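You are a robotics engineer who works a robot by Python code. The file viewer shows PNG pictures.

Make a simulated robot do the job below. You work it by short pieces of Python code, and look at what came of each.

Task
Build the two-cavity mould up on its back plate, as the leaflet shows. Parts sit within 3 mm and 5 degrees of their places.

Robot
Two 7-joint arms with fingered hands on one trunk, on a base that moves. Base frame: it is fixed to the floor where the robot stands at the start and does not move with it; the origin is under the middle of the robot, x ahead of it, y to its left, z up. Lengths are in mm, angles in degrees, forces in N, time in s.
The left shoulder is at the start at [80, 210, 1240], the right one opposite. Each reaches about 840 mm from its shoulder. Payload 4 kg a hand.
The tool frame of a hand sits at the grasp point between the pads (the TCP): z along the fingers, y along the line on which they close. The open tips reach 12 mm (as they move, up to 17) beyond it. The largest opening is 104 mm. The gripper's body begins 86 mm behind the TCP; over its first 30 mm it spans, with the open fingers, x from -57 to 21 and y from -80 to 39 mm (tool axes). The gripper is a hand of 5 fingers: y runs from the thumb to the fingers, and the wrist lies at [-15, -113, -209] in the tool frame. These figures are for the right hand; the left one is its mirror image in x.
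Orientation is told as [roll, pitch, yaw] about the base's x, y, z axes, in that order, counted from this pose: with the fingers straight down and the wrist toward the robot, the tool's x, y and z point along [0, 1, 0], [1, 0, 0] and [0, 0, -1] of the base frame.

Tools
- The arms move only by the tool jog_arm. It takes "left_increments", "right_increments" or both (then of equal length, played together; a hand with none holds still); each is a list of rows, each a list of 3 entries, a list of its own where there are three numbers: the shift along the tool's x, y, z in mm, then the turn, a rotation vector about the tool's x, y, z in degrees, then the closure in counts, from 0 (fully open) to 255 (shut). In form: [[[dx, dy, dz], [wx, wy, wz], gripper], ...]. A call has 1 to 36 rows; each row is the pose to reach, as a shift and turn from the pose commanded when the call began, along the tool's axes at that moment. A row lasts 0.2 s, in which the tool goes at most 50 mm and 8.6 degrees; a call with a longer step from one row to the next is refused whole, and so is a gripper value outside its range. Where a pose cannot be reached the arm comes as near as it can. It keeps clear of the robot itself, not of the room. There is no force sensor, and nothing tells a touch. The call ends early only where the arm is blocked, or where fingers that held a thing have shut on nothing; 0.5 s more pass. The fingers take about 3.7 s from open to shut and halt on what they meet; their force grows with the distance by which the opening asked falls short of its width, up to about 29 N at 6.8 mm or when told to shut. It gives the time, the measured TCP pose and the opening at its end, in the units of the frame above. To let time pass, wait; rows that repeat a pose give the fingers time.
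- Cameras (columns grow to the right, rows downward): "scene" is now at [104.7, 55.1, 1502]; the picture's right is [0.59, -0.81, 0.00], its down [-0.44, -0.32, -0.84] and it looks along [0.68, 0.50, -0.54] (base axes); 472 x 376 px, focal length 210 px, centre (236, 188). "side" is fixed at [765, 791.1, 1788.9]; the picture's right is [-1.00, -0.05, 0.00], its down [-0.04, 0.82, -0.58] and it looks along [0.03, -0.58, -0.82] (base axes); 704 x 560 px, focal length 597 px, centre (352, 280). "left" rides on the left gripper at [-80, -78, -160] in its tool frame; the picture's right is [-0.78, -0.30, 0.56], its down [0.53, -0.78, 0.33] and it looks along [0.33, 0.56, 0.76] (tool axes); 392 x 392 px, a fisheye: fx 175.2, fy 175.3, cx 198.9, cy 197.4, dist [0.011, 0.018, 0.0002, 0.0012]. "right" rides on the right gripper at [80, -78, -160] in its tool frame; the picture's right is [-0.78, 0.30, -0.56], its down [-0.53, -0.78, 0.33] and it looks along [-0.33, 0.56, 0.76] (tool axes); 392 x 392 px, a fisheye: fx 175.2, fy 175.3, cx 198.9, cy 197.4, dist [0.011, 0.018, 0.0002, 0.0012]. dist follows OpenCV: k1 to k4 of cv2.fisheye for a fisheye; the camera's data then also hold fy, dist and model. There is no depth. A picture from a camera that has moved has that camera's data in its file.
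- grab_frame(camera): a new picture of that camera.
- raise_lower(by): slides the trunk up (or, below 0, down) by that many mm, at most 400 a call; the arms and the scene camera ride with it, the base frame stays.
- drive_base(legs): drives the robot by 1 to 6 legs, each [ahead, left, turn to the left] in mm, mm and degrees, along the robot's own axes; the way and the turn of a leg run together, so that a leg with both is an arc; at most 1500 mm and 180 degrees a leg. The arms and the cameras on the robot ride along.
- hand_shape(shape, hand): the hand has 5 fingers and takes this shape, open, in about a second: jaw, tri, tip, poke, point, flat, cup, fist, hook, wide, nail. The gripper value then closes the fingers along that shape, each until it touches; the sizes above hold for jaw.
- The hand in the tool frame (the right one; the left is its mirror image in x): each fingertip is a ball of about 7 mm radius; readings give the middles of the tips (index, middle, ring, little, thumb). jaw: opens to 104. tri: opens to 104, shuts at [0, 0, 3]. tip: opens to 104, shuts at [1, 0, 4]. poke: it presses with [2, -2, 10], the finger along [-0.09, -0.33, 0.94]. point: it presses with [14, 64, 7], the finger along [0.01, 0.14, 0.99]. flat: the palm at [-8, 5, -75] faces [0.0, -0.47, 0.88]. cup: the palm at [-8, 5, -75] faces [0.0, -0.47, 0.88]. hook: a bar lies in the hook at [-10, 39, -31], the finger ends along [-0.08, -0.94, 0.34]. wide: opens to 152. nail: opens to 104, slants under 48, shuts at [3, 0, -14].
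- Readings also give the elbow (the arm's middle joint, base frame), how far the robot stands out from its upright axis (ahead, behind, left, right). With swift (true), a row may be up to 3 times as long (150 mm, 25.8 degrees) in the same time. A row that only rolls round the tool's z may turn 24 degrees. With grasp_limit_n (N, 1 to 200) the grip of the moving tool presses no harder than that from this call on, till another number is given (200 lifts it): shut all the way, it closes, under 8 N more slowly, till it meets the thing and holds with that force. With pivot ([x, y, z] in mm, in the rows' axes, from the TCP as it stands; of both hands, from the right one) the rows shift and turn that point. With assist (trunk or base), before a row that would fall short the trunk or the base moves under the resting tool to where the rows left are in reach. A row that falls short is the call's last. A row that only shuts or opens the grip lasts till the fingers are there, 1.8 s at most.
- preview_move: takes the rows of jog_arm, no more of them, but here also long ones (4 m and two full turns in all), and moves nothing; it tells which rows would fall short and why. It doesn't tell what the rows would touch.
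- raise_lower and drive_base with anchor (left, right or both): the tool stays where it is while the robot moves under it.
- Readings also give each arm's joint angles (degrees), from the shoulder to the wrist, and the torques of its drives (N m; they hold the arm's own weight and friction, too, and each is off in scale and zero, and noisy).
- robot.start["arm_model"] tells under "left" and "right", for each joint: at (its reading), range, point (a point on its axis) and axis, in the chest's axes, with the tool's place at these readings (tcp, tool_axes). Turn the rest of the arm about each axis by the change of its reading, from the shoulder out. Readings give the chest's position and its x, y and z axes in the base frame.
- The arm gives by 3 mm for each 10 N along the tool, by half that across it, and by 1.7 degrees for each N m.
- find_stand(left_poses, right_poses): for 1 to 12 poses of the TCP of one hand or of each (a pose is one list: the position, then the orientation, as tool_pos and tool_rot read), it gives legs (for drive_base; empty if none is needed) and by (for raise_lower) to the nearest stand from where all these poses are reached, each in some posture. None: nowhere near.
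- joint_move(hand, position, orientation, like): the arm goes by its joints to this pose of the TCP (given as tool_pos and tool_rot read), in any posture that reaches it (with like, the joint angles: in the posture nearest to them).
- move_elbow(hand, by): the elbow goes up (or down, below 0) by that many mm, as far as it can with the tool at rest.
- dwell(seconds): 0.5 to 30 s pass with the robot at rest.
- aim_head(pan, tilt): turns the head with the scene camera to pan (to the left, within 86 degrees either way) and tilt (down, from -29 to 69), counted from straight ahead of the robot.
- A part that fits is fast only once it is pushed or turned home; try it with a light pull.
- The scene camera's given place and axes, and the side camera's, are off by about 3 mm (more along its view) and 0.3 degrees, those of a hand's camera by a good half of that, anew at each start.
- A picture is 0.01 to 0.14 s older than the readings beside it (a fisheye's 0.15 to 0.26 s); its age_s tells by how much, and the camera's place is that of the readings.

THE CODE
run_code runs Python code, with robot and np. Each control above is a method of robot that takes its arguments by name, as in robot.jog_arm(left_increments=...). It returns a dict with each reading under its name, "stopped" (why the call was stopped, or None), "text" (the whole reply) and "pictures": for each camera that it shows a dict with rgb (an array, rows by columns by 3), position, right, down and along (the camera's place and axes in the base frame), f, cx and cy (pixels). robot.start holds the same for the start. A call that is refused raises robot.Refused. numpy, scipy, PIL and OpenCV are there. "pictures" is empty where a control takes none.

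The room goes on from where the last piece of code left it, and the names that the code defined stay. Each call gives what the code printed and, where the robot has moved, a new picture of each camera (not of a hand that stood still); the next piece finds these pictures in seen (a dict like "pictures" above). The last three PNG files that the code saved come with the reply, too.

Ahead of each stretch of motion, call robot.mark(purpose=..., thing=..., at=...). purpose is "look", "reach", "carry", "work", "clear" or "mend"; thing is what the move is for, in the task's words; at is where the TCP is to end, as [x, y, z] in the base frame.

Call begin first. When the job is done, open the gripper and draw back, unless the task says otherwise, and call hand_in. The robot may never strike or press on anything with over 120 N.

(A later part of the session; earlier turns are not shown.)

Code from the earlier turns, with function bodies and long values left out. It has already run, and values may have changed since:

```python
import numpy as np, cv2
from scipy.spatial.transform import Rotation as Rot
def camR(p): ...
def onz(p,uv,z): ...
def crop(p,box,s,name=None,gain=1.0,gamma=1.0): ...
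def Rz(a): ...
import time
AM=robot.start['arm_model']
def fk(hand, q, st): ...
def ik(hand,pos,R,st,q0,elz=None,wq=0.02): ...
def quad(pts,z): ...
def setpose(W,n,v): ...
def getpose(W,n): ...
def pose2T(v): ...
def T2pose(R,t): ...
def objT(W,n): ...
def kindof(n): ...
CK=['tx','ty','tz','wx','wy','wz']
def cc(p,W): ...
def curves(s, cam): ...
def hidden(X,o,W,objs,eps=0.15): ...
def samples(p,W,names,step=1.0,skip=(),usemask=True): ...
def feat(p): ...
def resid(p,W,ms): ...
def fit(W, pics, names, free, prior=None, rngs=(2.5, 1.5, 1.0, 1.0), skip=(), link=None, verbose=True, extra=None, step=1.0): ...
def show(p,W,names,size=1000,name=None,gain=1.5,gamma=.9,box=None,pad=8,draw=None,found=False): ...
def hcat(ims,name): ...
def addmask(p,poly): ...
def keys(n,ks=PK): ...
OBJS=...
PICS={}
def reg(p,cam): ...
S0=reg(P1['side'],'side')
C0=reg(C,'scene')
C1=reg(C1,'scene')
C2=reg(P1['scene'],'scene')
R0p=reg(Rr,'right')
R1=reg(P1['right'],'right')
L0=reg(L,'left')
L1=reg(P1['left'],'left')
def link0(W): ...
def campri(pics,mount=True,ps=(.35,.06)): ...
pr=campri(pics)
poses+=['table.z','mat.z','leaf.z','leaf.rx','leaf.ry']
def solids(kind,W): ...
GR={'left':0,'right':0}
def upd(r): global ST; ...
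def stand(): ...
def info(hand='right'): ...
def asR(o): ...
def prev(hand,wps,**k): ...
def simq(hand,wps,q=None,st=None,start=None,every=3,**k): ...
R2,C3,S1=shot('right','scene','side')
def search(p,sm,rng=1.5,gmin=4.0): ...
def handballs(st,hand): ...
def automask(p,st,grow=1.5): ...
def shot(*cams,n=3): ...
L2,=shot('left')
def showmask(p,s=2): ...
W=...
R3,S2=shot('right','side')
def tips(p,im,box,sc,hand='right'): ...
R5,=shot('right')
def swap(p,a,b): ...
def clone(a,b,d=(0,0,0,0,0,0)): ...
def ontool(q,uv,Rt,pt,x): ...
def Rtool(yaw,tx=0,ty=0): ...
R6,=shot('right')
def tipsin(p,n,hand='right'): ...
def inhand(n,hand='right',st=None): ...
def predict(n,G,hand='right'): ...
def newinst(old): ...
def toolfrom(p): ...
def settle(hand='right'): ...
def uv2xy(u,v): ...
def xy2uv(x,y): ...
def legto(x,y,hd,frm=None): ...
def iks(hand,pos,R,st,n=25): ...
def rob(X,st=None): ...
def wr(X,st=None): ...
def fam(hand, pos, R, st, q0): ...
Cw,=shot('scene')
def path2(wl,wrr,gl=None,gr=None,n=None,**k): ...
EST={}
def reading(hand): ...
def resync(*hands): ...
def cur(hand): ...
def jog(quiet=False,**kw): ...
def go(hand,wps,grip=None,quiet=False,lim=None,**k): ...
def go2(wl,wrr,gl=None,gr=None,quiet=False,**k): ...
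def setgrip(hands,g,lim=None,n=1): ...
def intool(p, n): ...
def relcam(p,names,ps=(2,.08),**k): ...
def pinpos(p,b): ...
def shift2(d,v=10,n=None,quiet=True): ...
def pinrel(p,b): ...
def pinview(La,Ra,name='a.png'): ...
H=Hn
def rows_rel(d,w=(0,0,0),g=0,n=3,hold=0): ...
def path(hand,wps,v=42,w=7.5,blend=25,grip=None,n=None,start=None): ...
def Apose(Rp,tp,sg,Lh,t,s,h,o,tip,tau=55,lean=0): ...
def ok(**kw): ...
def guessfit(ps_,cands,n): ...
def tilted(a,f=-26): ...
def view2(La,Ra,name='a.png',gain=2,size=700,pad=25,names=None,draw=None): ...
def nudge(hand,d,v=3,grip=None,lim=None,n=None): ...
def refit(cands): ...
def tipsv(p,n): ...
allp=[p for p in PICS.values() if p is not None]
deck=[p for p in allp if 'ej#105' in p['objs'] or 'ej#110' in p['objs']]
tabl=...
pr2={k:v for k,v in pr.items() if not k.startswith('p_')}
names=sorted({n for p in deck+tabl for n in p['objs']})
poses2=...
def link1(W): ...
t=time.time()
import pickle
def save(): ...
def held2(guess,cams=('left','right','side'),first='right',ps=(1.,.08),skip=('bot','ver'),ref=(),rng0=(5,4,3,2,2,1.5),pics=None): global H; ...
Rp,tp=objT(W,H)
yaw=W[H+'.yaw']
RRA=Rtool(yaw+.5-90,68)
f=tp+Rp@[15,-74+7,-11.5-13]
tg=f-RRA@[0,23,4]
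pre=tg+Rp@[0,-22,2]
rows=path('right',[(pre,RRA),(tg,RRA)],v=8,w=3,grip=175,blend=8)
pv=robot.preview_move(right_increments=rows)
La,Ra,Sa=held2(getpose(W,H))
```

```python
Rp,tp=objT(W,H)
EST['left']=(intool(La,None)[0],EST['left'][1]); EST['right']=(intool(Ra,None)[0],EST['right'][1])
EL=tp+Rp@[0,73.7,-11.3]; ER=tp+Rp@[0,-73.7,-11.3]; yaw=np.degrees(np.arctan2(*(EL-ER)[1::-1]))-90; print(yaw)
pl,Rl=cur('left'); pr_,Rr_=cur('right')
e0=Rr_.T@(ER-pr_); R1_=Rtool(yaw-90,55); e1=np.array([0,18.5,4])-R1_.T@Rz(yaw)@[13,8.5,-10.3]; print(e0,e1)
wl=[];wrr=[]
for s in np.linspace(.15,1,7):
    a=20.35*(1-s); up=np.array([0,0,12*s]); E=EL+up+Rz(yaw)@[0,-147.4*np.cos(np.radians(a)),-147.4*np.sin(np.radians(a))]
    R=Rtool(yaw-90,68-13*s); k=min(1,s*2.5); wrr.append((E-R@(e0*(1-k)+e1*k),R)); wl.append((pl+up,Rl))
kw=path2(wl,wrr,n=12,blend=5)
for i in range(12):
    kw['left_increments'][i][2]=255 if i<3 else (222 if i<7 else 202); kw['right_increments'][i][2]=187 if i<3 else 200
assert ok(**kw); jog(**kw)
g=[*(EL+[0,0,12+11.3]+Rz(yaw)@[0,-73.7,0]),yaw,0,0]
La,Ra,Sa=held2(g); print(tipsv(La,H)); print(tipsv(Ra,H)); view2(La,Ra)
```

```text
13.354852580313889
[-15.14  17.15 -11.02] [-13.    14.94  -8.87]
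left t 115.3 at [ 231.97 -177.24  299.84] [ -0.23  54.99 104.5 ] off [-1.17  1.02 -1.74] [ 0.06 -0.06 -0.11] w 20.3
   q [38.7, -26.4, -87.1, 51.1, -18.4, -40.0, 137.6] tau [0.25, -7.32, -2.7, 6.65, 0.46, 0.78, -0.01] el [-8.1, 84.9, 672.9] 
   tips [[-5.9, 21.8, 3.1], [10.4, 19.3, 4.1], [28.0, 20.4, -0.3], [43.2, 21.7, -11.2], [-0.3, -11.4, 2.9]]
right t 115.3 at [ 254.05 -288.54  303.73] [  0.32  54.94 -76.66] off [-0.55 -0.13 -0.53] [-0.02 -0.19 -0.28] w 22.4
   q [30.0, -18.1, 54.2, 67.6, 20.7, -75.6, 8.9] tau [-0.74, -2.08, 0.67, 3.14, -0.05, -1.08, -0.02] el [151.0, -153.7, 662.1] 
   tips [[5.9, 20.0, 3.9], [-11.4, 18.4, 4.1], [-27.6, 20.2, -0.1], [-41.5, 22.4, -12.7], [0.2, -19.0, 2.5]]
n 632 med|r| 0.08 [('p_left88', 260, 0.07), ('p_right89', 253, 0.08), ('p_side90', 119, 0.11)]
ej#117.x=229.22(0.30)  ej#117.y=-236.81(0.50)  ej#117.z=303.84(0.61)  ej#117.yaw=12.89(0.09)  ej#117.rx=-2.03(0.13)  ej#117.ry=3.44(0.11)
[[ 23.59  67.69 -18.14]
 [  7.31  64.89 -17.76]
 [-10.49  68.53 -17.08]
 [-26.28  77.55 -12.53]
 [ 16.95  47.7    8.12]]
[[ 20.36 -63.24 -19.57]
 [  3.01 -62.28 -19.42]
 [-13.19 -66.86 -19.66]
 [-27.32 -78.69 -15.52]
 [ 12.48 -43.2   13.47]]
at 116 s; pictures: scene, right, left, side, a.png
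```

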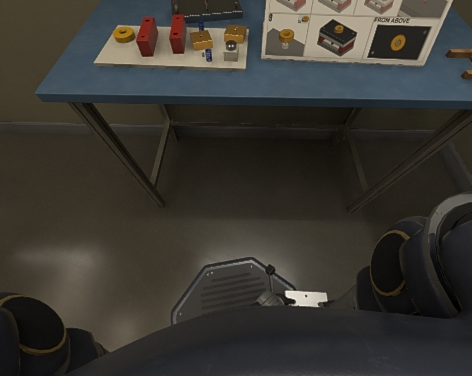

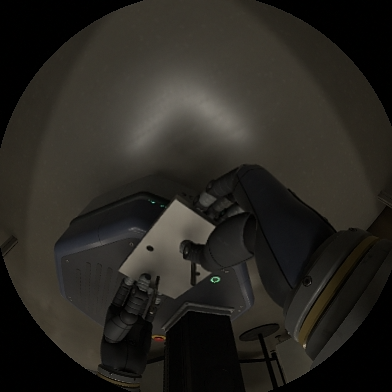

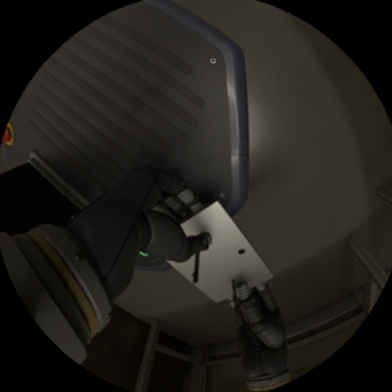

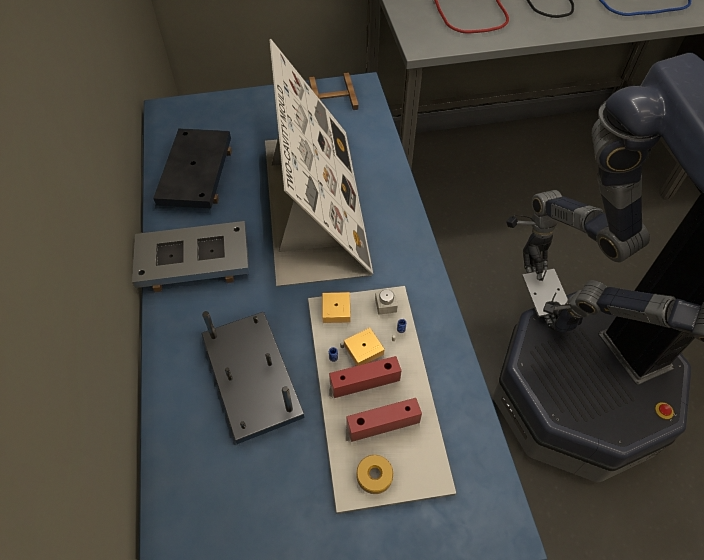

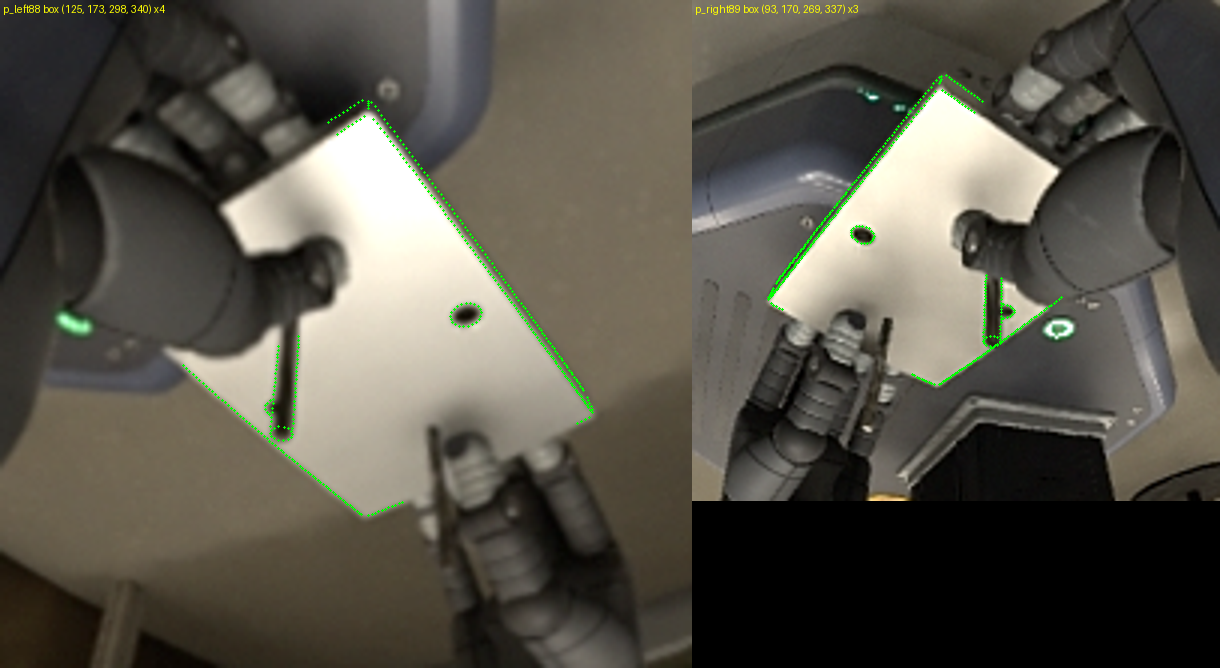

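```python
def rigid_rows(obj,wps,hands=('left','right'),extra=None,**k):
    Ro,to=obj; rows=path('left',wps,start=(to,Ro),**k); kw={}
    for h in hands:
        p,R=cur(h); out=[]
        for i,rw in enumerate(rows):
            dR=Ro@Rot.from_rotvec(rw[1],degrees=True).as_matrix()@Ro.T; pn=to+Ro@rw[0]+dR@(p-to)
            if extra and h in extra: pn=pn+dR@Ro@np.array(extra[h],float)*min(1,(i+1)/min(3,len(rows)))
            out.append([(R.T@(pn-p)).round(3).tolist(),Rot.from_matrix(R.T@dR@R).as_rotvec(degrees=True).round(4).tolist(),GR[h]])
        kw[h+'_increments']=out
    return kw
def carry(wps,hands=('left','right'),quiet=False,check=True,**k):
    kw=rigid_rows(objT(W,H),wps,hands,**k)
    if check:
        pv=robot.preview_move(**kw)
        if 'every row is in reach' not in pv['text']: print(pv['text']); raise Exception('not in reach')
    return jog(quiet,**kw)
def visEST(*ps_):
    for p in ps_: EST[p['cam']]=(intool(p,None)[0],EST[p['cam']][1])
visEST(La,Ra); hd=stand()[2]
robot.mark(purpose="carry",thing="ejector plate",at=[966.5,328,862])
tg=wr([190,-110,330])
carry([(wr([90,-190,312]),Rz(hd-8)),(tg,Rz(hd))],v=18,w=3,extra={'left':[0,-5,0]})
La,Ra,Sa=held2([*tg,hd,0,0]); print(tipsv(La,H)); print(tipsv(Ra,H)); view2(La,Ra)
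```

```text
left t 119.0 at [303.51  13.4  329.74] [ -6.29  52.96 112.13] off [-0.96 -0.6  -1.  ] [ 0.08 -0.18 -0.1 ] w 19.3
   q [5.8, -20.8, -39.8, 78.0, -2.1, -49.7, 122.9] tau [0.79, -0.09, -2.18, 7.26, 0.18, 0.54, 0.08] el [-39.6, 146.6, 669.9] 
   tips [[-6.1, 19.4, 3.6], [11.0, 17.8, 4.1], [27.0, 17.9, 0.4], [43.7, 21.8, -12.4], [0.8, -10.6, 2.0]]
right t 119.0 at [346.53 -84.61 328.3 ] [  5.62  56.65 -59.65] off [-0.82  0.04 -0.62] [-0.37  0.3  -0.11] w 22.7
   q [61.6, -26.7, -10.9, 83.7, 10.2, -71.4, 33.6] tau [-0.46, -2.25, -0.35, 3.91, 0.4, -0.61, -0.03] el [128.0, -90.9, 679.8] 
   tips [[7.1, 17.9, 2.8], [-10.6, 17.2, 4.7], [-27.8, 19.3, 0.6], [-42.4, 22.3, -12.2], [0.2, -19.0, 2.5]]
n 668 med|r| 0.07 [('p_left91', 268, 0.07), ('p_right92', 257, 0.08), ('p_side93', 143, 0.06)]
ej#118.x=313.49(0.28)  ej#118.y=-43.82(0.44)  ej#118.z=331.53(0.63)  ej#118.yaw=25.66(0.08)  ej#118.rx=-0.02(0.12)  ej#118.ry=1.66(0.11)
[[ 23.91  64.63 -17.01]
 [  6.84  62.83 -17.65]
 [ -9.37  65.45 -17.04]
 [-26.73  77.6  -14.11]
 [ 15.1   47.72   7.21]]
[[ 20.82 -58.51 -19.12]
 [  3.22 -56.56 -21.02]
 [-13.96 -61.17 -21.94]
 [-28.86 -73.54 -18.66]
 [ 11.38 -38.59  11.27]]
at 119 s; pictures: scene, right, left, side, a.png
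```

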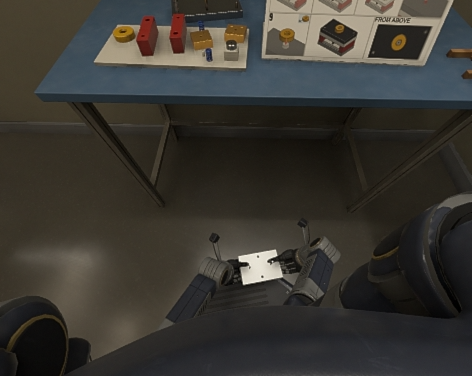

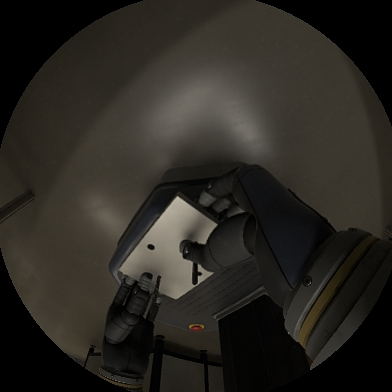

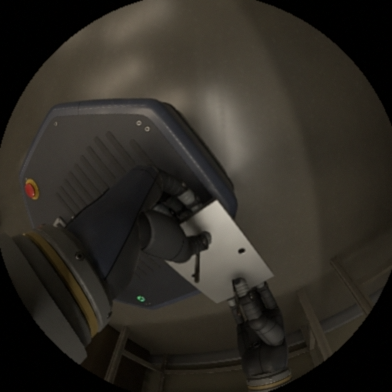

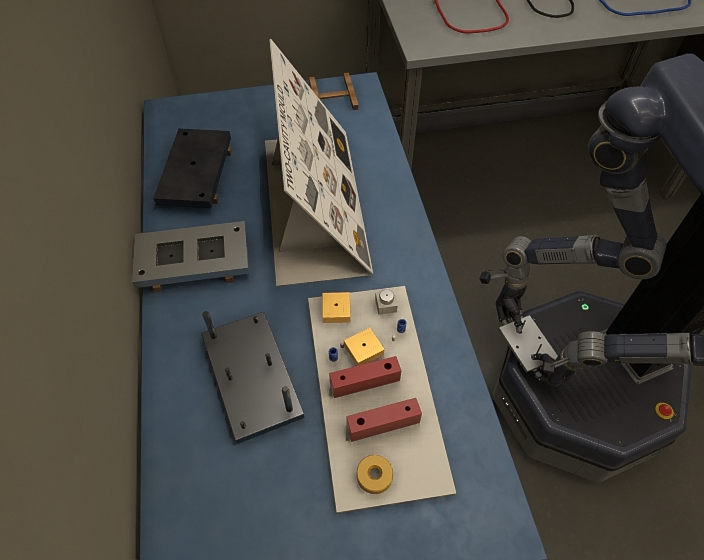

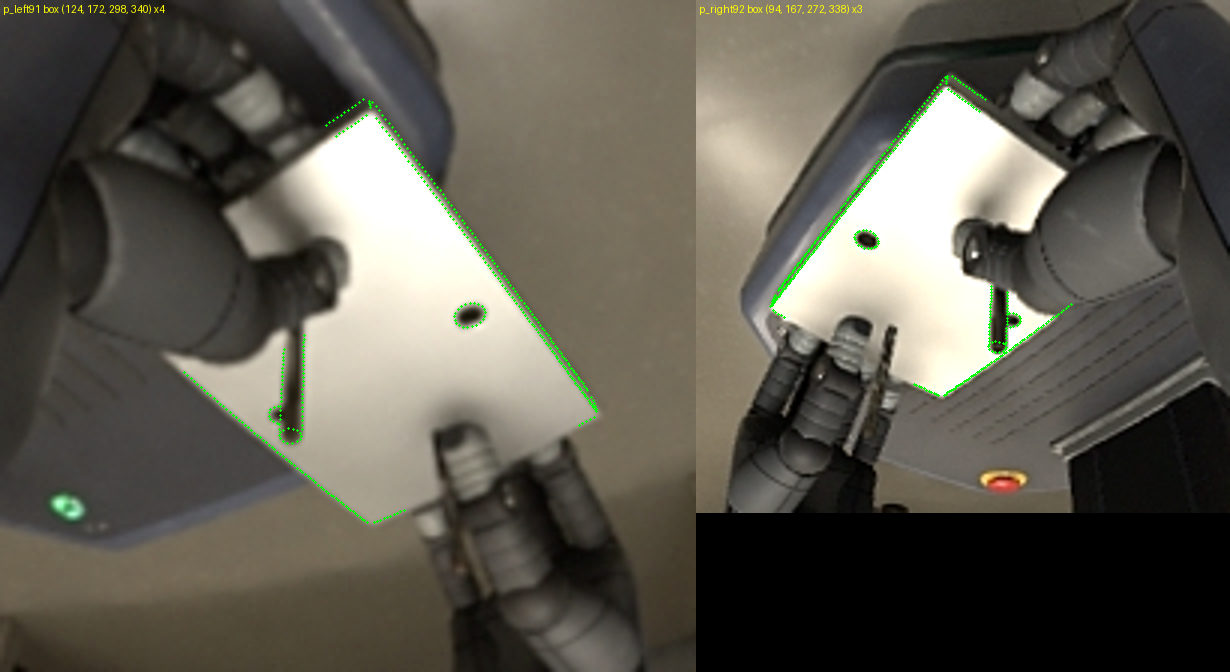

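```python
def handpts(hand,tipsT):
    m=1 if hand=='right' else -1; T=np.array(tipsT,float)*[m,1,1]; out=[]
    for i,(k,r0,r1) in enumerate([((14,33,-82.6),6,9.5),((-9,36,-84),6,9.5),((-30,33,-82),6,9),((-49,27,-80),5.5,8.5),((5,-28,-87),8,13)]):
        for s in np.linspace(0,1,14): out.append([*(T[i]*(1-s)+np.array(k)*s),r0+(r1-r0)*s,i])
    for s in np.linspace(0,1,5):
        for x in (-42,-25,-8,6): out.append([x*(1-.3*s)-15*.3*s,25-70*s,-90-40*s,15+8*s,5])
    out+=[[80,-82,-168,22,6],[-15,-70,-152,36,7],[-15,-113,-209,52,8]]
    return np.array(out)*[m,1,1,1,1]
def sdist(X,n):
    R,t=objT(W,n); Pl=(X-t)@R; D=[]
    for s in solids(kindof(n),W):
        if s[0]=='box':
            q=np.abs(Pl-[s[1],s[2],(s[5]+s[6])/2])-[s[3],s[4],(s[6]-s[5])/2]
        elif s[0]=='cyl':
            q=np.c_[np.hypot(Pl[:,0]-s[1],Pl[:,1]-s[2])-s[3],np.abs(Pl[:,2]-(s[4]+s[5])/2)-(s[5]-s[4])/2]
        else: D.append(np.full(len(X),1e9)); continue
        D.append(np.linalg.norm(np.maximum(q,0),axis=1)+np.minimum(q.max(1),0))
    return np.array(D)
PN='index middle ring little thumb palm camera flange wrist'.split()
def clear(hand,p,R,names,tipsT=None,thr=15):
    hp=handpts(hand,ST[hand+'_fingertips'] if tipsT is None else tipsT); X=hp[:,:3]@R.T+p; out=[]
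    for n in names:
        D=sdist(X,n)-hp[:,3]
        for si,d in enumerate(D):
            if d.min()<thr: out.append('%s[%d]-%s %.1f'%(n,si,PN[int(hp[d.argmin(),4])],d.min()))
    return out
def armclear(pts,n=None):
    n=n or [o for o in OBJS if kindof(o)=='leaf'][0]; s=np.linspace(0,1,25)[:,None]
    return round(min((sdist(pts[3]*(1-s)+pts[5]*s,n)-48).min(),(sdist(pts[3]*(1-s)+pts[1]*s,n)-56).min()))
def armnow():
    for h in ('left','right'): print(h,'arm-leaflet',armclear(fk(h,ST[h+'_joint angles'],stand())[2]),end='; ')
    print()
Rb_,tb_=objT(W,'back')
def handat(p,n,Rn,tn,pre=np.eye(3),piv=(0,0,0)):
    Ro,to=intool(p,n); Rt=Rn@Ro.T; t=tn-Rt@to; return t+Rt@(np.array(piv)-pre@piv),Rt@pre
for p,piv in ((La,(11,18,-4)),(Ra,(-11,18,-10))):
    for a in (-8,0,8):
        t,R=handat(p,H,Rb_,tb_+[0,0,34],Rot.from_euler('y',a,degrees=True).as_matrix(),piv); print(p['cam'],a,clear(p['cam'],t,R,['back'],thr=10))
for u,v,hdg in ((584,61,25.6),(560,115,25.6),(550,120,33),(520,120,30)):
    st=(*uv2xy(u,v),hdg,1462); print(st,rob(tb_,st))
    for p in (La,Ra):
        t,R=handat(p,H,Rb_,tb_+[0,0,34]); h=p['cam']
        for elz in (1100,1230,1280):
            q,e,pts=ik(h,t,R,st,[-30,30,60,60,0,-70,50] if h=='right' else [0,20,-20,60,20,-70,100],elz=elz); print('  ',h,q.round(),round(e,1),pts[3].round(),pts[5].round(),armclear(pts))
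            if h=='left': break
```

```text
left -8 ['back[0]-ring 9.7', 'back[4]-little -6.8']
left 0 ['back[4]-little -2.0']
left 8 ['back[0]-index 9.5', 'back[2]-index 9.7', 'back[4]-little 2.2']
right -8 ['back[0]-middle 6.9', 'back[1]-index -0.2', 'back[5]-little 6.3']
right 0 ['back[0]-ring 6.1', 'back[1]-index 3.9', 'back[5]-little 4.0']
right 8 ['back[0]-ring 5.0', 'back[1]-index 7.5', 'back[5]-little 1.7']
(np.float64(552.9375591686227), np.float64(197.57797362217775), 25.6, 1462) [429.29 -61.02 838.29]
   left [-14.  15.  -9.  56.  18. -60. 106.] 0.0 [ 592.  438. 1168.] [ 880.  458. 1086.] 285
   right [-19.  13.  30.  57.  15. -69.  73.] 0.0 [ 746.   86. 1166.] [1020.  171. 1077.] -19
   right [-44.  37. 102.  57. -24. -67.  46.] 0.0 [ 763.  222. 1225.] [1020.  172. 1077.] 32
   right [-37.  49. 121.  57. -42. -60.  34.] 0.0 [ 809.  258. 1273.] [1020.  172. 1077.] 52
(np.float64(516.8311204011358), np.float64(244.3575105964758), 25.6, 1462) [ 441.64 -118.81  838.29]
   left [-24.  22.  -6.  46.  16. -56. 113.] 0.1 [ 594.  474. 1177.] [ 880.  458. 1086.] 285
   right [ -4.  17.  24.  53.  14. -71.  65.] 0.1 [ 736.  131. 1169.] [1020.  171. 1077.] -7
   right [-29.  37.  96.  53. -26. -69.  40.] 0.0 [ 770.  251. 1224.] [1020.  172. 1077.] 39
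   right [-24.  49. 117.  53. -46. -62.  29.] 0.0 [ 817.  278. 1272.] [1020.  172. 1077.] 56
(np.float64(505.9314384708312), np.float64(246.84687473580783), 33, 1462) [ 430.44 -182.73  838.29]
   left [-33.  32.  -3.  33.  17. -53. 111.] 0.2 [ 601.  469. 1197.] [ 880.  458. 1086.] 285
   right [  3.  14.  30.  56.  13. -73.  61.] 0.1 [ 734.  153. 1167.] [1020.  172. 1077.] -2
   right [-21.  37.  99.  56. -26. -70.  35.] 0.0 [ 779.  275. 1224.] [1020.  172. 1077.] 46
   right [-15.  49. 119.  56. -46. -63.  24.] 0.0 [ 830.  299. 1271.] [1020.  172. 1077.] 61
(np.float64(476.78496487090183), np.float64(239.74173035383927), 30, 1462) [ 468.21 -168.37  838.29]
   left [-30.  37.  -3.  25.  17. -50. 109.] 0.4 [ 606.  464. 1211.] [ 880.  458. 1086.] 285
   right [  9.  22.  18.  46.  14. -70.  63.] 0.1 [ 738.  139. 1177.] [1020.  171. 1077.] -4
   right [-15.  38.  87.  45. -26. -68.  42.] 0.0 [ 767.  242. 1224.] [1020.  172. 1077.] 37
   right [-12.  49. 112.  46. -49. -61.  32.] 0.0 [ 811.  267. 1270.] [1020.  172. 1077.] 53
at 119 s; pictures: none, as the robot has not moved
```

```python
def lean_rows(hand,a,piv,n=3):
    out=[]
    for s in np.arange(1,n+1)/n:
        Rm=Rot.from_euler('y',a*s,degrees=True).as_matrix(); out.append([(np.array(piv)-Rm@piv).tolist(),[0,a*s,0],GR[hand]])
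    return out
jog(True,left_increments=lean_rows('left',9,(11,18,-4)),right_increments=lean_rows('right',2,(-11,18,-10)))
tg=wr([345,-119,435])
carry([(tg,Rz(hd))],v=22,w=3)
r=upd(robot.move_elbow(hand='right',by=90)); info('right'); print(rob(ST['right_elbow']))
La,Ra,Sa=held2([*tg,hd,0,0]); print(tipsv(La,H)); print(tipsv(Ra,H)); view2(La,Ra)
print([xy2uv(*p['position'][:2]) for p in (La,Ra)])
```

```text
left t 120.1 at [304.28  12.38 328.9 ] [  2.69  52.9  112.31] off [ 0.2   0.13 -0.4 ] [ 0.1  -0.1   0.14] w 18.8
right t 120.1 at [346.87 -85.06 327.66] [  8.23  56.62 -58.84] off [-0.59 -0.27 -1.24] [-0.08 -0.12  0.23] w 21.1
left t 122.6 at [445.62  75.96 432.35] [  0.11  53.03 109.87] off [-0.69  0.85 -0.74] [-0.23 -0.07 -0.03] w 17.9
   q [3.7, 11.1, -43.1, 79.1, 21.2, -78.6, 121.1] tau [0.17, 5.63, 0.32, 7.91, 0.45, 0.51, -0.01] el [103.1, 234.4, 643.2] 
   tips [[-5.8, 19.8, 3.5], [11.0, 17.8, 4.1], [28.3, 17.8, -0.3], [43.7, 22.2, -12.5], [0.4, -10.9, 3.0]]
right t 122.6 at [489.41 -22.3  430.91] [ 10.59  56.42 -57.12] off [ 0.46 -0.03 -1.32] [-0.26  0.21  0.16] w 21.9
   q [59.4, -7.9, -37.2, 91.1, 15.9, -86.7, 66.9] tau [-0.16, 1.02, -0.52, 5.43, 0.81, -0.04, -0.09] el [200.4, -157.0, 646.5] 
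   tips [[5.8, 18.9, 3.9], [-10.6, 17.2, 4.7], [-27.8, 19.3, 0.6], [-42.4, 21.0, -12.8], [0.2, -19.0, 2.5]]
t 124.3 stopped None base [92.7, -22.2, 25.4] chest z 939.0
  tool_pos [489.0, -22.8, 431.0]
  tool_rot [11.0, 56.4, -56.9]
  grip_width 20.5
  fingertips [[5.6, 17.9, 3.8], [-10.6, 17.2, 4.7], [-27.8, 19.3, 0.6], [-42.4, 21.0, -12.8], [0.2, -19.0, 2.5]]
  joint angles [105.4, -24.0, -62.7, 91.2, -2.5, -88.9, 47.6]
  joint torques [-0.98, -3.21, -1.6, 4.55, 0.71, -0.35, 0.03]
  elbow [212.8, -54.0, 670.8]
[ 94.85 -80.24 670.8 ]
n 647 med|r| 0.08 [('p_left94', 284, 0.08), ('p_right95', 264, 0.07), ('p_side96', 99, 0.11)]
ej#119.x=455.46(0.26)  ej#119.y=19.42(0.45)  ej#119.z=434.84(0.65)  ej#119.yaw=25.60(0.08)  ej#119.rx=0.49(0.12)  ej#119.ry=1.06(0.11)
[[ 22.28  61.78 -16.21]
 [  6.49  62.49 -17.54]
 [ -9.16  67.93 -16.85]
 [-24.85  81.8  -12.69]
 [ 15.52  46.01   7.41]]
[[ 20.95 -58.45 -18.99]
 [  4.9  -56.88 -20.91]
 [-12.35 -61.   -22.52]
 [-27.9  -72.69 -18.37]
 [ 12.23 -38.89  11.57]]
[array([521.66,  57.49]), array([ 550.23, -216.27])]
at 124 s; pictures: scene, right, left, side, a.png
```

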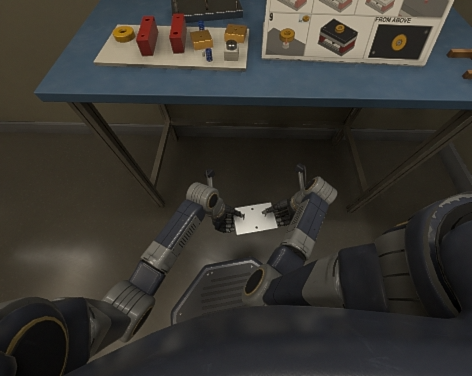

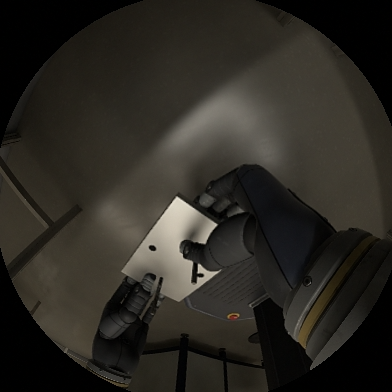

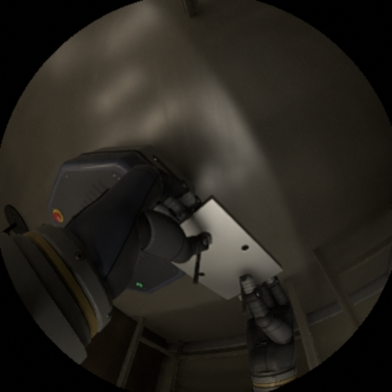

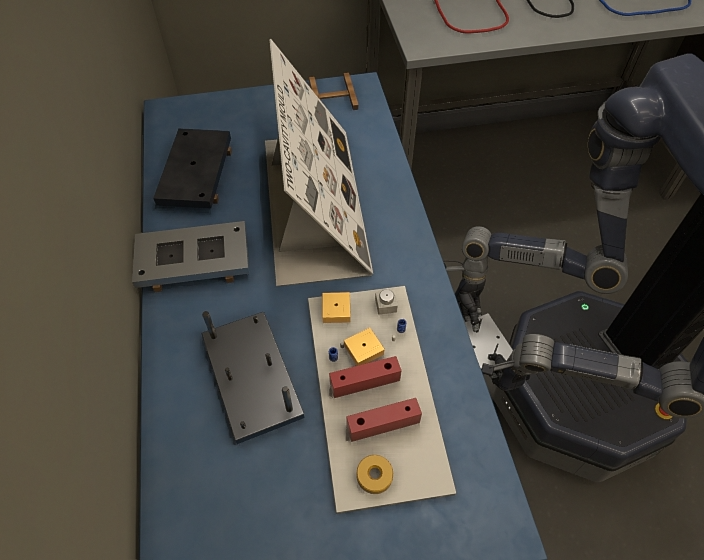

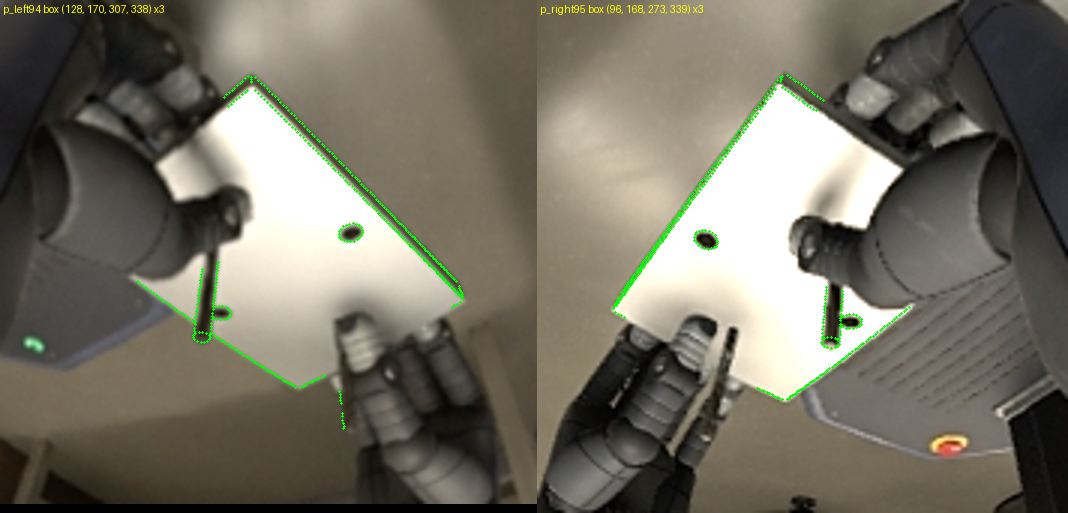

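```python
def fam(hand,pos,R,st,q0,n=7,stp=22):
    rg=np.array(AM[hand]['range']); res=[]
    q,e0,pts=ik(hand,np.array(pos,float),R,st,q0)
    for sg in (-1,1):
        qq=q.copy(); e=e0
        for i in range(n):
            if i or sg>0:
                m=np.min(np.minimum(qq-rg[:,0],rg[:,1]-qq)); pts=fk(hand,qq,st)[2]; res.append((sg*i,m,qq.copy(),pts,e))
                if m<1 and i: break
            J=[]; p0,Ra_,_=fk(hand,qq,st)
            for j in range(7):
                d=qq.copy(); d[j]+=.01; p1,Rb2,_=fk(hand,d,st); J.append(np.r_[p1-p0,Rot.from_matrix(Rb2@Ra_.T).as_rotvec()*200])
            nv=np.linalg.svd(np.array(J).T)[2][-1]
            nv*=np.sign(nv[0])*sg if i==0 else np.sign(nv@last); last=nv
            qq,e,_=ik(hand,np.array(pos,float),R,st,qq+nv*stp)
    for k,m,qq,pts,e in sorted(res,key=lambda a:a[0]): print(k,round(m),round(e,1),qq.round(0),'el',pts[3].round(0),'wr',pts[5].round(0),'leaf',armclear(pts))
t,R=handat(Ra,H,Rb_,tb_+[0,0,34])
for u,v,hdg in ((560,115,25.6),(600,120,35),(560,120,45)):
    st=(*uv2xy(u,v),hdg,1462); print(st,rob(tb_,st)); fam('right',t,R,st,ST['right_joint angles'])
    print('left',ik('left',*handat(La,H,Rb_,tb_+[0,0,34]),st,ST['left_joint angles'])[:2])
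for p in (La,Ra): print(clear(p['cam'],*handat(p,H,Rb_,tb_+[0,0,34]),['back'],thr=10))
```

```text
(np.float64(516.8311204011358), np.float64(244.3575105964758), 25.6, 1462) [ 441.64 -118.81  838.29]
-1 0 47.3 [107.  -5. -90.  71.  16. -62.  69.] el [ 657.  113. 1163.] wr [ 943.  163. 1084.] leaf -16
0 0 47.3 [107.  -5. -90.  71.  16. -62.  69.] el [ 657.  113. 1163.] wr [ 943.  163. 1084.] leaf -16
1 0 47.3 [107.  -5. -90.  71.  16. -62.  69.] el [ 657.  113. 1163.] wr [ 943.  163. 1084.] leaf -16
left (array([ -9.85,  30.54, -36.55,  38.21,  36.28, -57.19, 109.86]), np.float64(0.017657373840823717))
(np.float64(554.5088944707135), np.float64(258.6887820390888), 35, 1462) [ 377.22 -179.48  838.29]
-6 45 0.0 [  3.   0.  25.  69.  22. -70.  64.] el [ 723.  132. 1162.] wr [1009.  169. 1076.] leaf -11
-5 45 0.0 [ 18.   0.   9.  69.  22. -70.  65.] el [ 723.  132. 1162.] wr [1009.  169. 1076.] leaf -12
-4 45 0.0 [ 34.   0.  -6.  69.  22. -70.  65.] el [ 723.  131. 1162.] wr [1009.  169. 1076.] leaf -12
-3 45 0.0 [ 49.   0. -22.  69.  22. -70.  65.] el [ 723.  131. 1162.] wr [1009.  169. 1076.] leaf -12
-2 42 0.0 [ 65.   0. -37.  69.  22. -70.  65.] el [ 723.  130. 1162.] wr [1009.  169. 1076.] leaf -12
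-1 27 0.0 [ 80.   1. -53.  69.  22. -70.  65.] el [ 724.  129. 1162.] wr [1009.  169. 1076.] leaf -12
0 12 0.0 [ 95.   1. -69.  69.  23. -70.  65.] el [ 724.  126. 1162.] wr [1009.  169. 1076.] leaf -13
1 0 0.0 [107.   2. -83.  69.  24. -69.  67.] el [ 725.  119. 1162.] wr [1009.  169. 1076.] leaf -15
left (array([-19.42,  30.58, -38.76,  38.66,  37.12, -56.71, 111.66]), np.float64(0.018263853632704583))
(np.float64(515.6469296708077), np.float64(249.21525619646403), 45, 1462) [ 374.5  -263.03  838.29]
-6 42 0.0 [  7.   5.  40.  66.  18. -73.  57.] el [ 721.  175. 1162.] wr [1009.  169. 1076.] leaf 1
-5 42 0.0 [ 21.   4.  24.  66.  20. -73.  58.] el [ 721.  167. 1161.] wr [1009.  169. 1076.] leaf -1
-4 43 0.0 [ 36.   4.   8.  66.  21. -72.  59.] el [ 721.  161. 1161.] wr [1009.  169. 1076.] leaf -3
-3 43 0.0 [ 51.   4.  -9.  66.  22. -72.  60.] el [ 721.  156. 1161.] wr [1009.  169. 1076.] leaf -5
-2 42 0.0 [ 65.   4. -25.  66.  24. -71.  61.] el [ 721.  150. 1161.] wr [1009.  169. 1076.] leaf -6
-1 27 0.0 [ 80.   5. -41.  66.  25. -71.  62.] el [ 722.  142. 1162.] wr [1009.  169. 1076.] leaf -9
0 13 0.0 [ 94.   6. -58.  66.  28. -70.  64.] el [ 724.  130. 1162.] wr [1009.  169. 1076.] leaf -12
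1 3 0.0 [104.  10. -75.  66.  32. -68.  68.] el [ 728.  109. 1165.] wr [1009.  169. 1076.] leaf -17
2 0 0.0 [107.  12. -81.  66.  35. -67.  70.] el [ 732.   96. 1168.] wr [1009.  169. 1076.] leaf -19
left (array([-42.86,  50.7 , -22.92,   2.  ,  42.78, -46.68,  95.65]), np.float64(9.6300285674379))
['back[4]-little 3.1']
['back[0]-ring 5.5', 'back[1]-index 4.9', 'back[5]-little 4.6']
at 124 s; pictures: none, as the robot has not moved
```

```python
resync(); visEST(La,Ra)
def rigid_robot(call,**kw):
    # move trunk or base; hands and held part ride along
    s0=stand(); r=upd(call(**kw)); s1=stand(); dR=Rz(s1[2]-s0[2]); o0=np.array([s0[0],s0[1],s0[3]]); o1=np.array([s1[0],s1[1],s1[3]])
    if r['stopped']: print('STOPPED',r['stopped'])
    resync(); print('stand',s1,'uv',xy2uv(*s1[:2]))
    R,t=objT(W,H); return T2pose(dR@R,o1+dR@(t-o0))
g=rigid_robot(robot.raise_lower,by=400); H=newinst(H); setpose(W,H,g); assert not ST['stopped']
g=rigid_robot(robot.raise_lower,by=120)
La,Ra,Sa=held2(g); print(tipsv(La,H)); print(tipsv(Ra,H)); visEST(La,Ra)
tg=wr([442,-119,958])
carry([(tg,Rz(hd))],v=15,w=3)
La,Ra,Sa=held2([*tg,hd,0,0]); print(tipsv(La,H)); print(tipsv(Ra,H)); view2(La,Ra,gain=1.3)
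```

```text
stand (92.7, -22.2, 25.4, 1341.5) uv [ 84.8  -43.52]
stand (92.7, -22.2, 25.4, 1461.2) uv [ 84.8  -43.52]
n 689 med|r| 0.07 [('p_left97', 287, 0.08), ('p_right98', 269, 0.08), ('p_side99', 133, 0.06)]
ej#121.x=456.25(0.27)  ej#121.y=19.25(0.53)  ej#121.z=954.94(0.54)  ej#121.yaw=25.29(0.08)  ej#121.rx=0.68(0.12)  ej#121.ry=0.56(0.10)
[[ 23.04  60.11 -17.16]
 [  6.13  62.82 -18.48]
 [ -9.61  67.51 -16.53]
 [-24.98  81.59 -12.67]
 [ 15.28  44.9    5.99]]
[[ 21.36 -58.15 -20.46]
 [  4.85 -56.56 -21.05]
 [-12.39 -60.78 -22.52]
 [-28.67 -71.86 -18.77]
 [ 12.32 -38.43  11.31]]
left t 134.0 at [533.63 115.43 954.63] [ -0.63  53.56 109.36] off [-0.74 -0.56 -1.59] [ 0.18  0.25 -0.1 ] w 16.3
   q [-1.9, 28.3, -39.7, 59.9, 32.4, -74.3, 117.0] tau [-0.09, 9.6, 0.79, 7.58, 0.44, 0.24, 0.0] el [189.3, 262.0, 1189.4] 
   tips [[-6.1, 16.2, 4.0], [11.0, 17.8, 3.8], [27.9, 18.3, 0.1], [43.7, 22.2, -12.5], [0.0, -11.9, 3.1]]
right t 134.0 at [577.46  19.48 955.22] [ 11.83  55.92 -56.07] off [ 0.31 -0.07  0.25] [ 0.25  0.16 -0.06] w 20.3
   q [62.7, 22.5, -72.2, 75.1, 40.8, -74.6, 91.8] tau [-0.34, 5.02, 1.37, 5.76, 0.83, 0.42, -0.06] el [331.2, -261.8, 1183.7] 
   tips [[5.9, 19.0, 4.4], [-10.6, 17.2, 4.7], [-27.8, 19.3, 0.6], [-41.2, 20.9, -11.9], [0.2, -19.0, 2.5]]
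n 717 med|r| 0.08 [('p_left100', 285, 0.08), ('p_right101', 261, 0.06), ('p_side102', 171, 0.08)]
ej#122.x=543.65(0.21)  ej#122.y=58.95(0.50)  ej#122.z=958.31(0.55)  ej#122.yaw=25.80(0.08)  ej#122.rx=-0.14(0.12)  ej#122.ry=0.28(0.10)
[[ 22.83  59.98 -17.51]
 [  5.94  62.86 -18.84]
 [-10.54  67.88 -17.21]
 [-25.    81.92 -13.04]
 [ 14.89  44.81   5.61]]
[[ 21.36 -57.53 -20.86]
 [  4.86 -55.8  -21.52]
 [-12.4  -59.86 -23.08]
 [-26.7  -70.76 -19.18]
 [ 12.35 -37.93  10.99]]
at 134 s; pictures: scene, right, left, side, a.png
```

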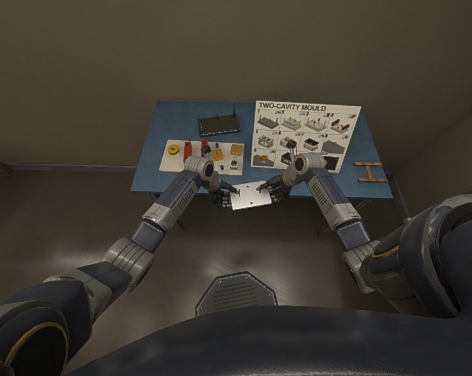

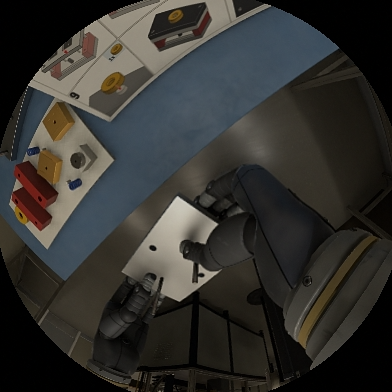

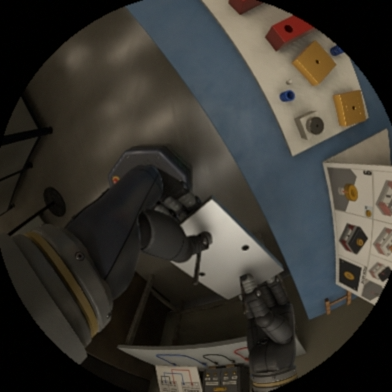

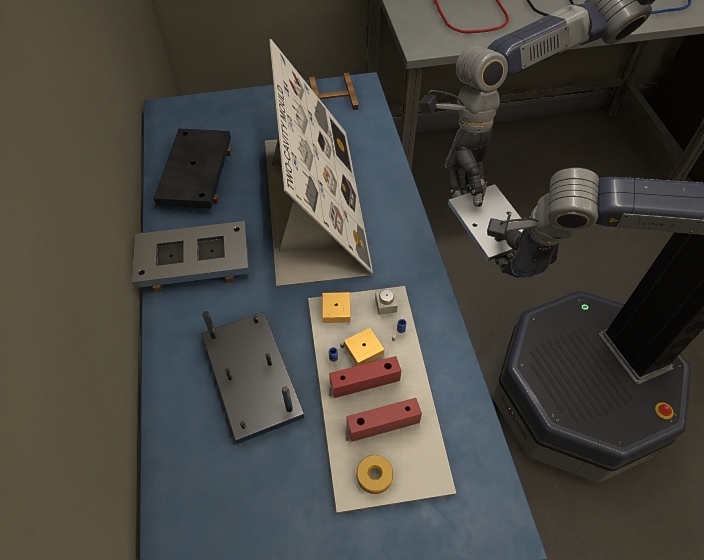

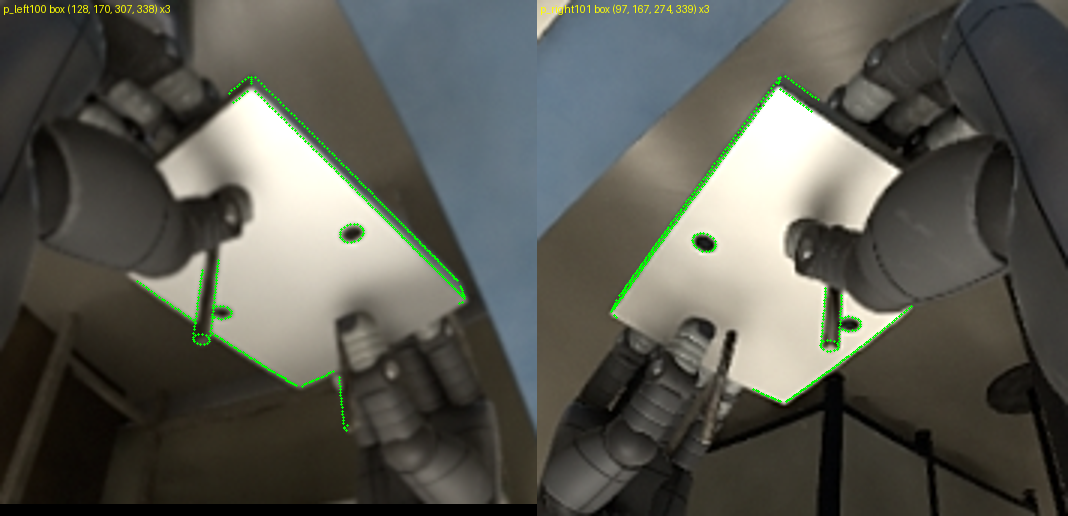

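```python
r=upd(robot.move_elbow(hand='right',by=140)); info('right'); resync()
def simdrive(pts,names,thr=40):
    s0=stand(); prevp=np.array(s0[:3]); worst={}
    for tgt in pts:
        for s in np.linspace(0,1,25):
            st=(*(prevp*(1-s)+np.array(tgt)*s),s0[3]); dR=Rz(st[2]-s0[2])
            for h in ('left','right'):
                p,R=cur(h); pn=dR@(p-[s0[0],s0[1],0])+[st[0],st[1],0]
                for c in clear(h,pn,dR@R,names,thr=thr):
                    k,v=c.split(); worst[h+' '+k]=min(worst.get(h+' '+k,99),float(v))
                worst[h+' arm']=min(worst.get(h+' arm',999),armclear(fk(h,ST[h+'_joint angles'],st)[2]))
        prevp=np.array(tgt)
    print(worst)
static=lambda:[n for n in OBJS if n!=H and kindof(n) not in('table',)]
off=Rz(25.6)@rob(getpose(W,H)[:3]); SB=(tb_[0]-off[0],tb_[1]-off[1],25.4); print(SB,xy2uv(*SB[:2]))
simdrive([(250,238,25.4),SB],static())
```

```text
t 135.9 stopped None base [92.7, -22.2, 25.4] chest z 1462.5
  tool_pos [576.1, 18.1, 954.9]
  tool_rot [11.9, 55.9, -56.1]
  grip_width 20.9
  fingertips [[5.9, 19.0, 4.4], [-10.6, 17.2, 4.7], [-27.8, 19.3, 0.6], [-43.0, 21.8, -13.3], [0.2, -19.0, 2.5]]
  joint angles [57.3, 59.4, -119.5, 75.5, 80.3, -41.9, 113.3]
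  joint torques [-0.38, 8.71, 4.09, 3.08, 0.3, 0.49, -0.05]
  elbow [467.7, -330.5, 1314.4]
(np.float64(515.792486199691), np.float64(245.31475437228556), 25.4) [559.22 116.18]
{'left arm': 310, 'right arm': 41, 'right leaf#1[0]-flange': 29.0, 'left back[4]-index': 17.0, 'left back[4]-middle': 15.6, 'left back[4]-ring': 17.7, 'left back[4]-little': 21.4, 'right back[1]-index': 28.5}
at 136 s; pictures: scene, side
```

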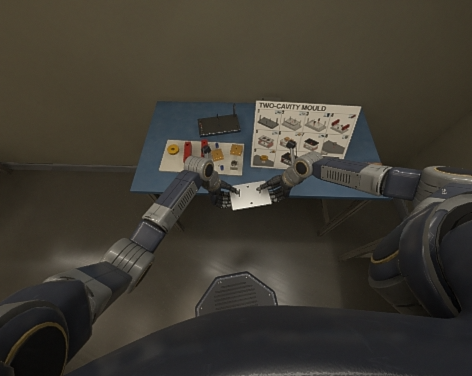

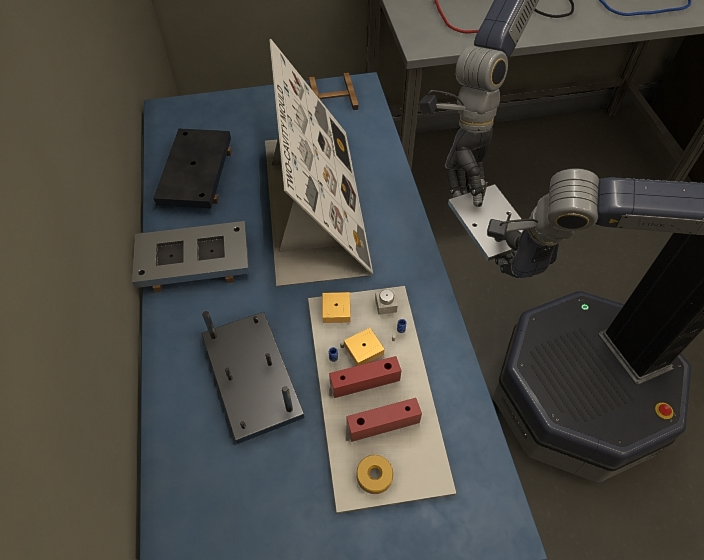

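```python
q=cc(Cw,W); print('legs',[xy2uv(*onz(q,uv,0)[:2]) for uv in ((165,207),(179,141),(262,139))])
g=rigid_robot(robot.drive_base,legs=[legto(250,252,25.4)])
La,Ra,Sa=held2(g); print(tipsv(La,H)); print(tipsv(Ra,H)); MATV=[La,Ra,Sa]
hcat([crop(La,(0,0,392,392),2,gain=1.3),crop(Ra,(0,0,392,392),2,gain=1.3)],'a.png')
```

```text
legs [array([660.01, 415.55]), array([1171.36,  412.72]), array([1206.59, -182.46])]
stand (246.1, 249.3, 25.6, 1461.7) uv [298.14 183.92]
n 762 med|r| 0.10 [('p_left103', 280, 0.09), ('p_right104', 265, 0.09), ('p_side105', 217, 0.11)]
ej#123.x=698.74(0.11)  ej#123.y=333.35(0.36)  ej#123.z=957.03(0.61)  ej#123.yaw=25.91(0.07)  ej#123.rx=-0.15(0.12)  ej#123.ry=0.45(0.10)
[[ 22.82  60.69 -16.55]
 [  6.76  61.68 -18.38]
 [-10.79  67.33 -16.04]
 [-25.01  81.89 -12.84]
 [ 14.49  44.17   5.77]]
[[ 20.78 -57.25 -20.08]
 [  4.86 -55.76 -21.4 ]
 [-12.4  -59.83 -23.  ]
 [-28.67 -70.39 -17.86]
 [ 12.27 -37.87  11.12]]
at 148 s; pictures: scene, right, left, side, a.png
```

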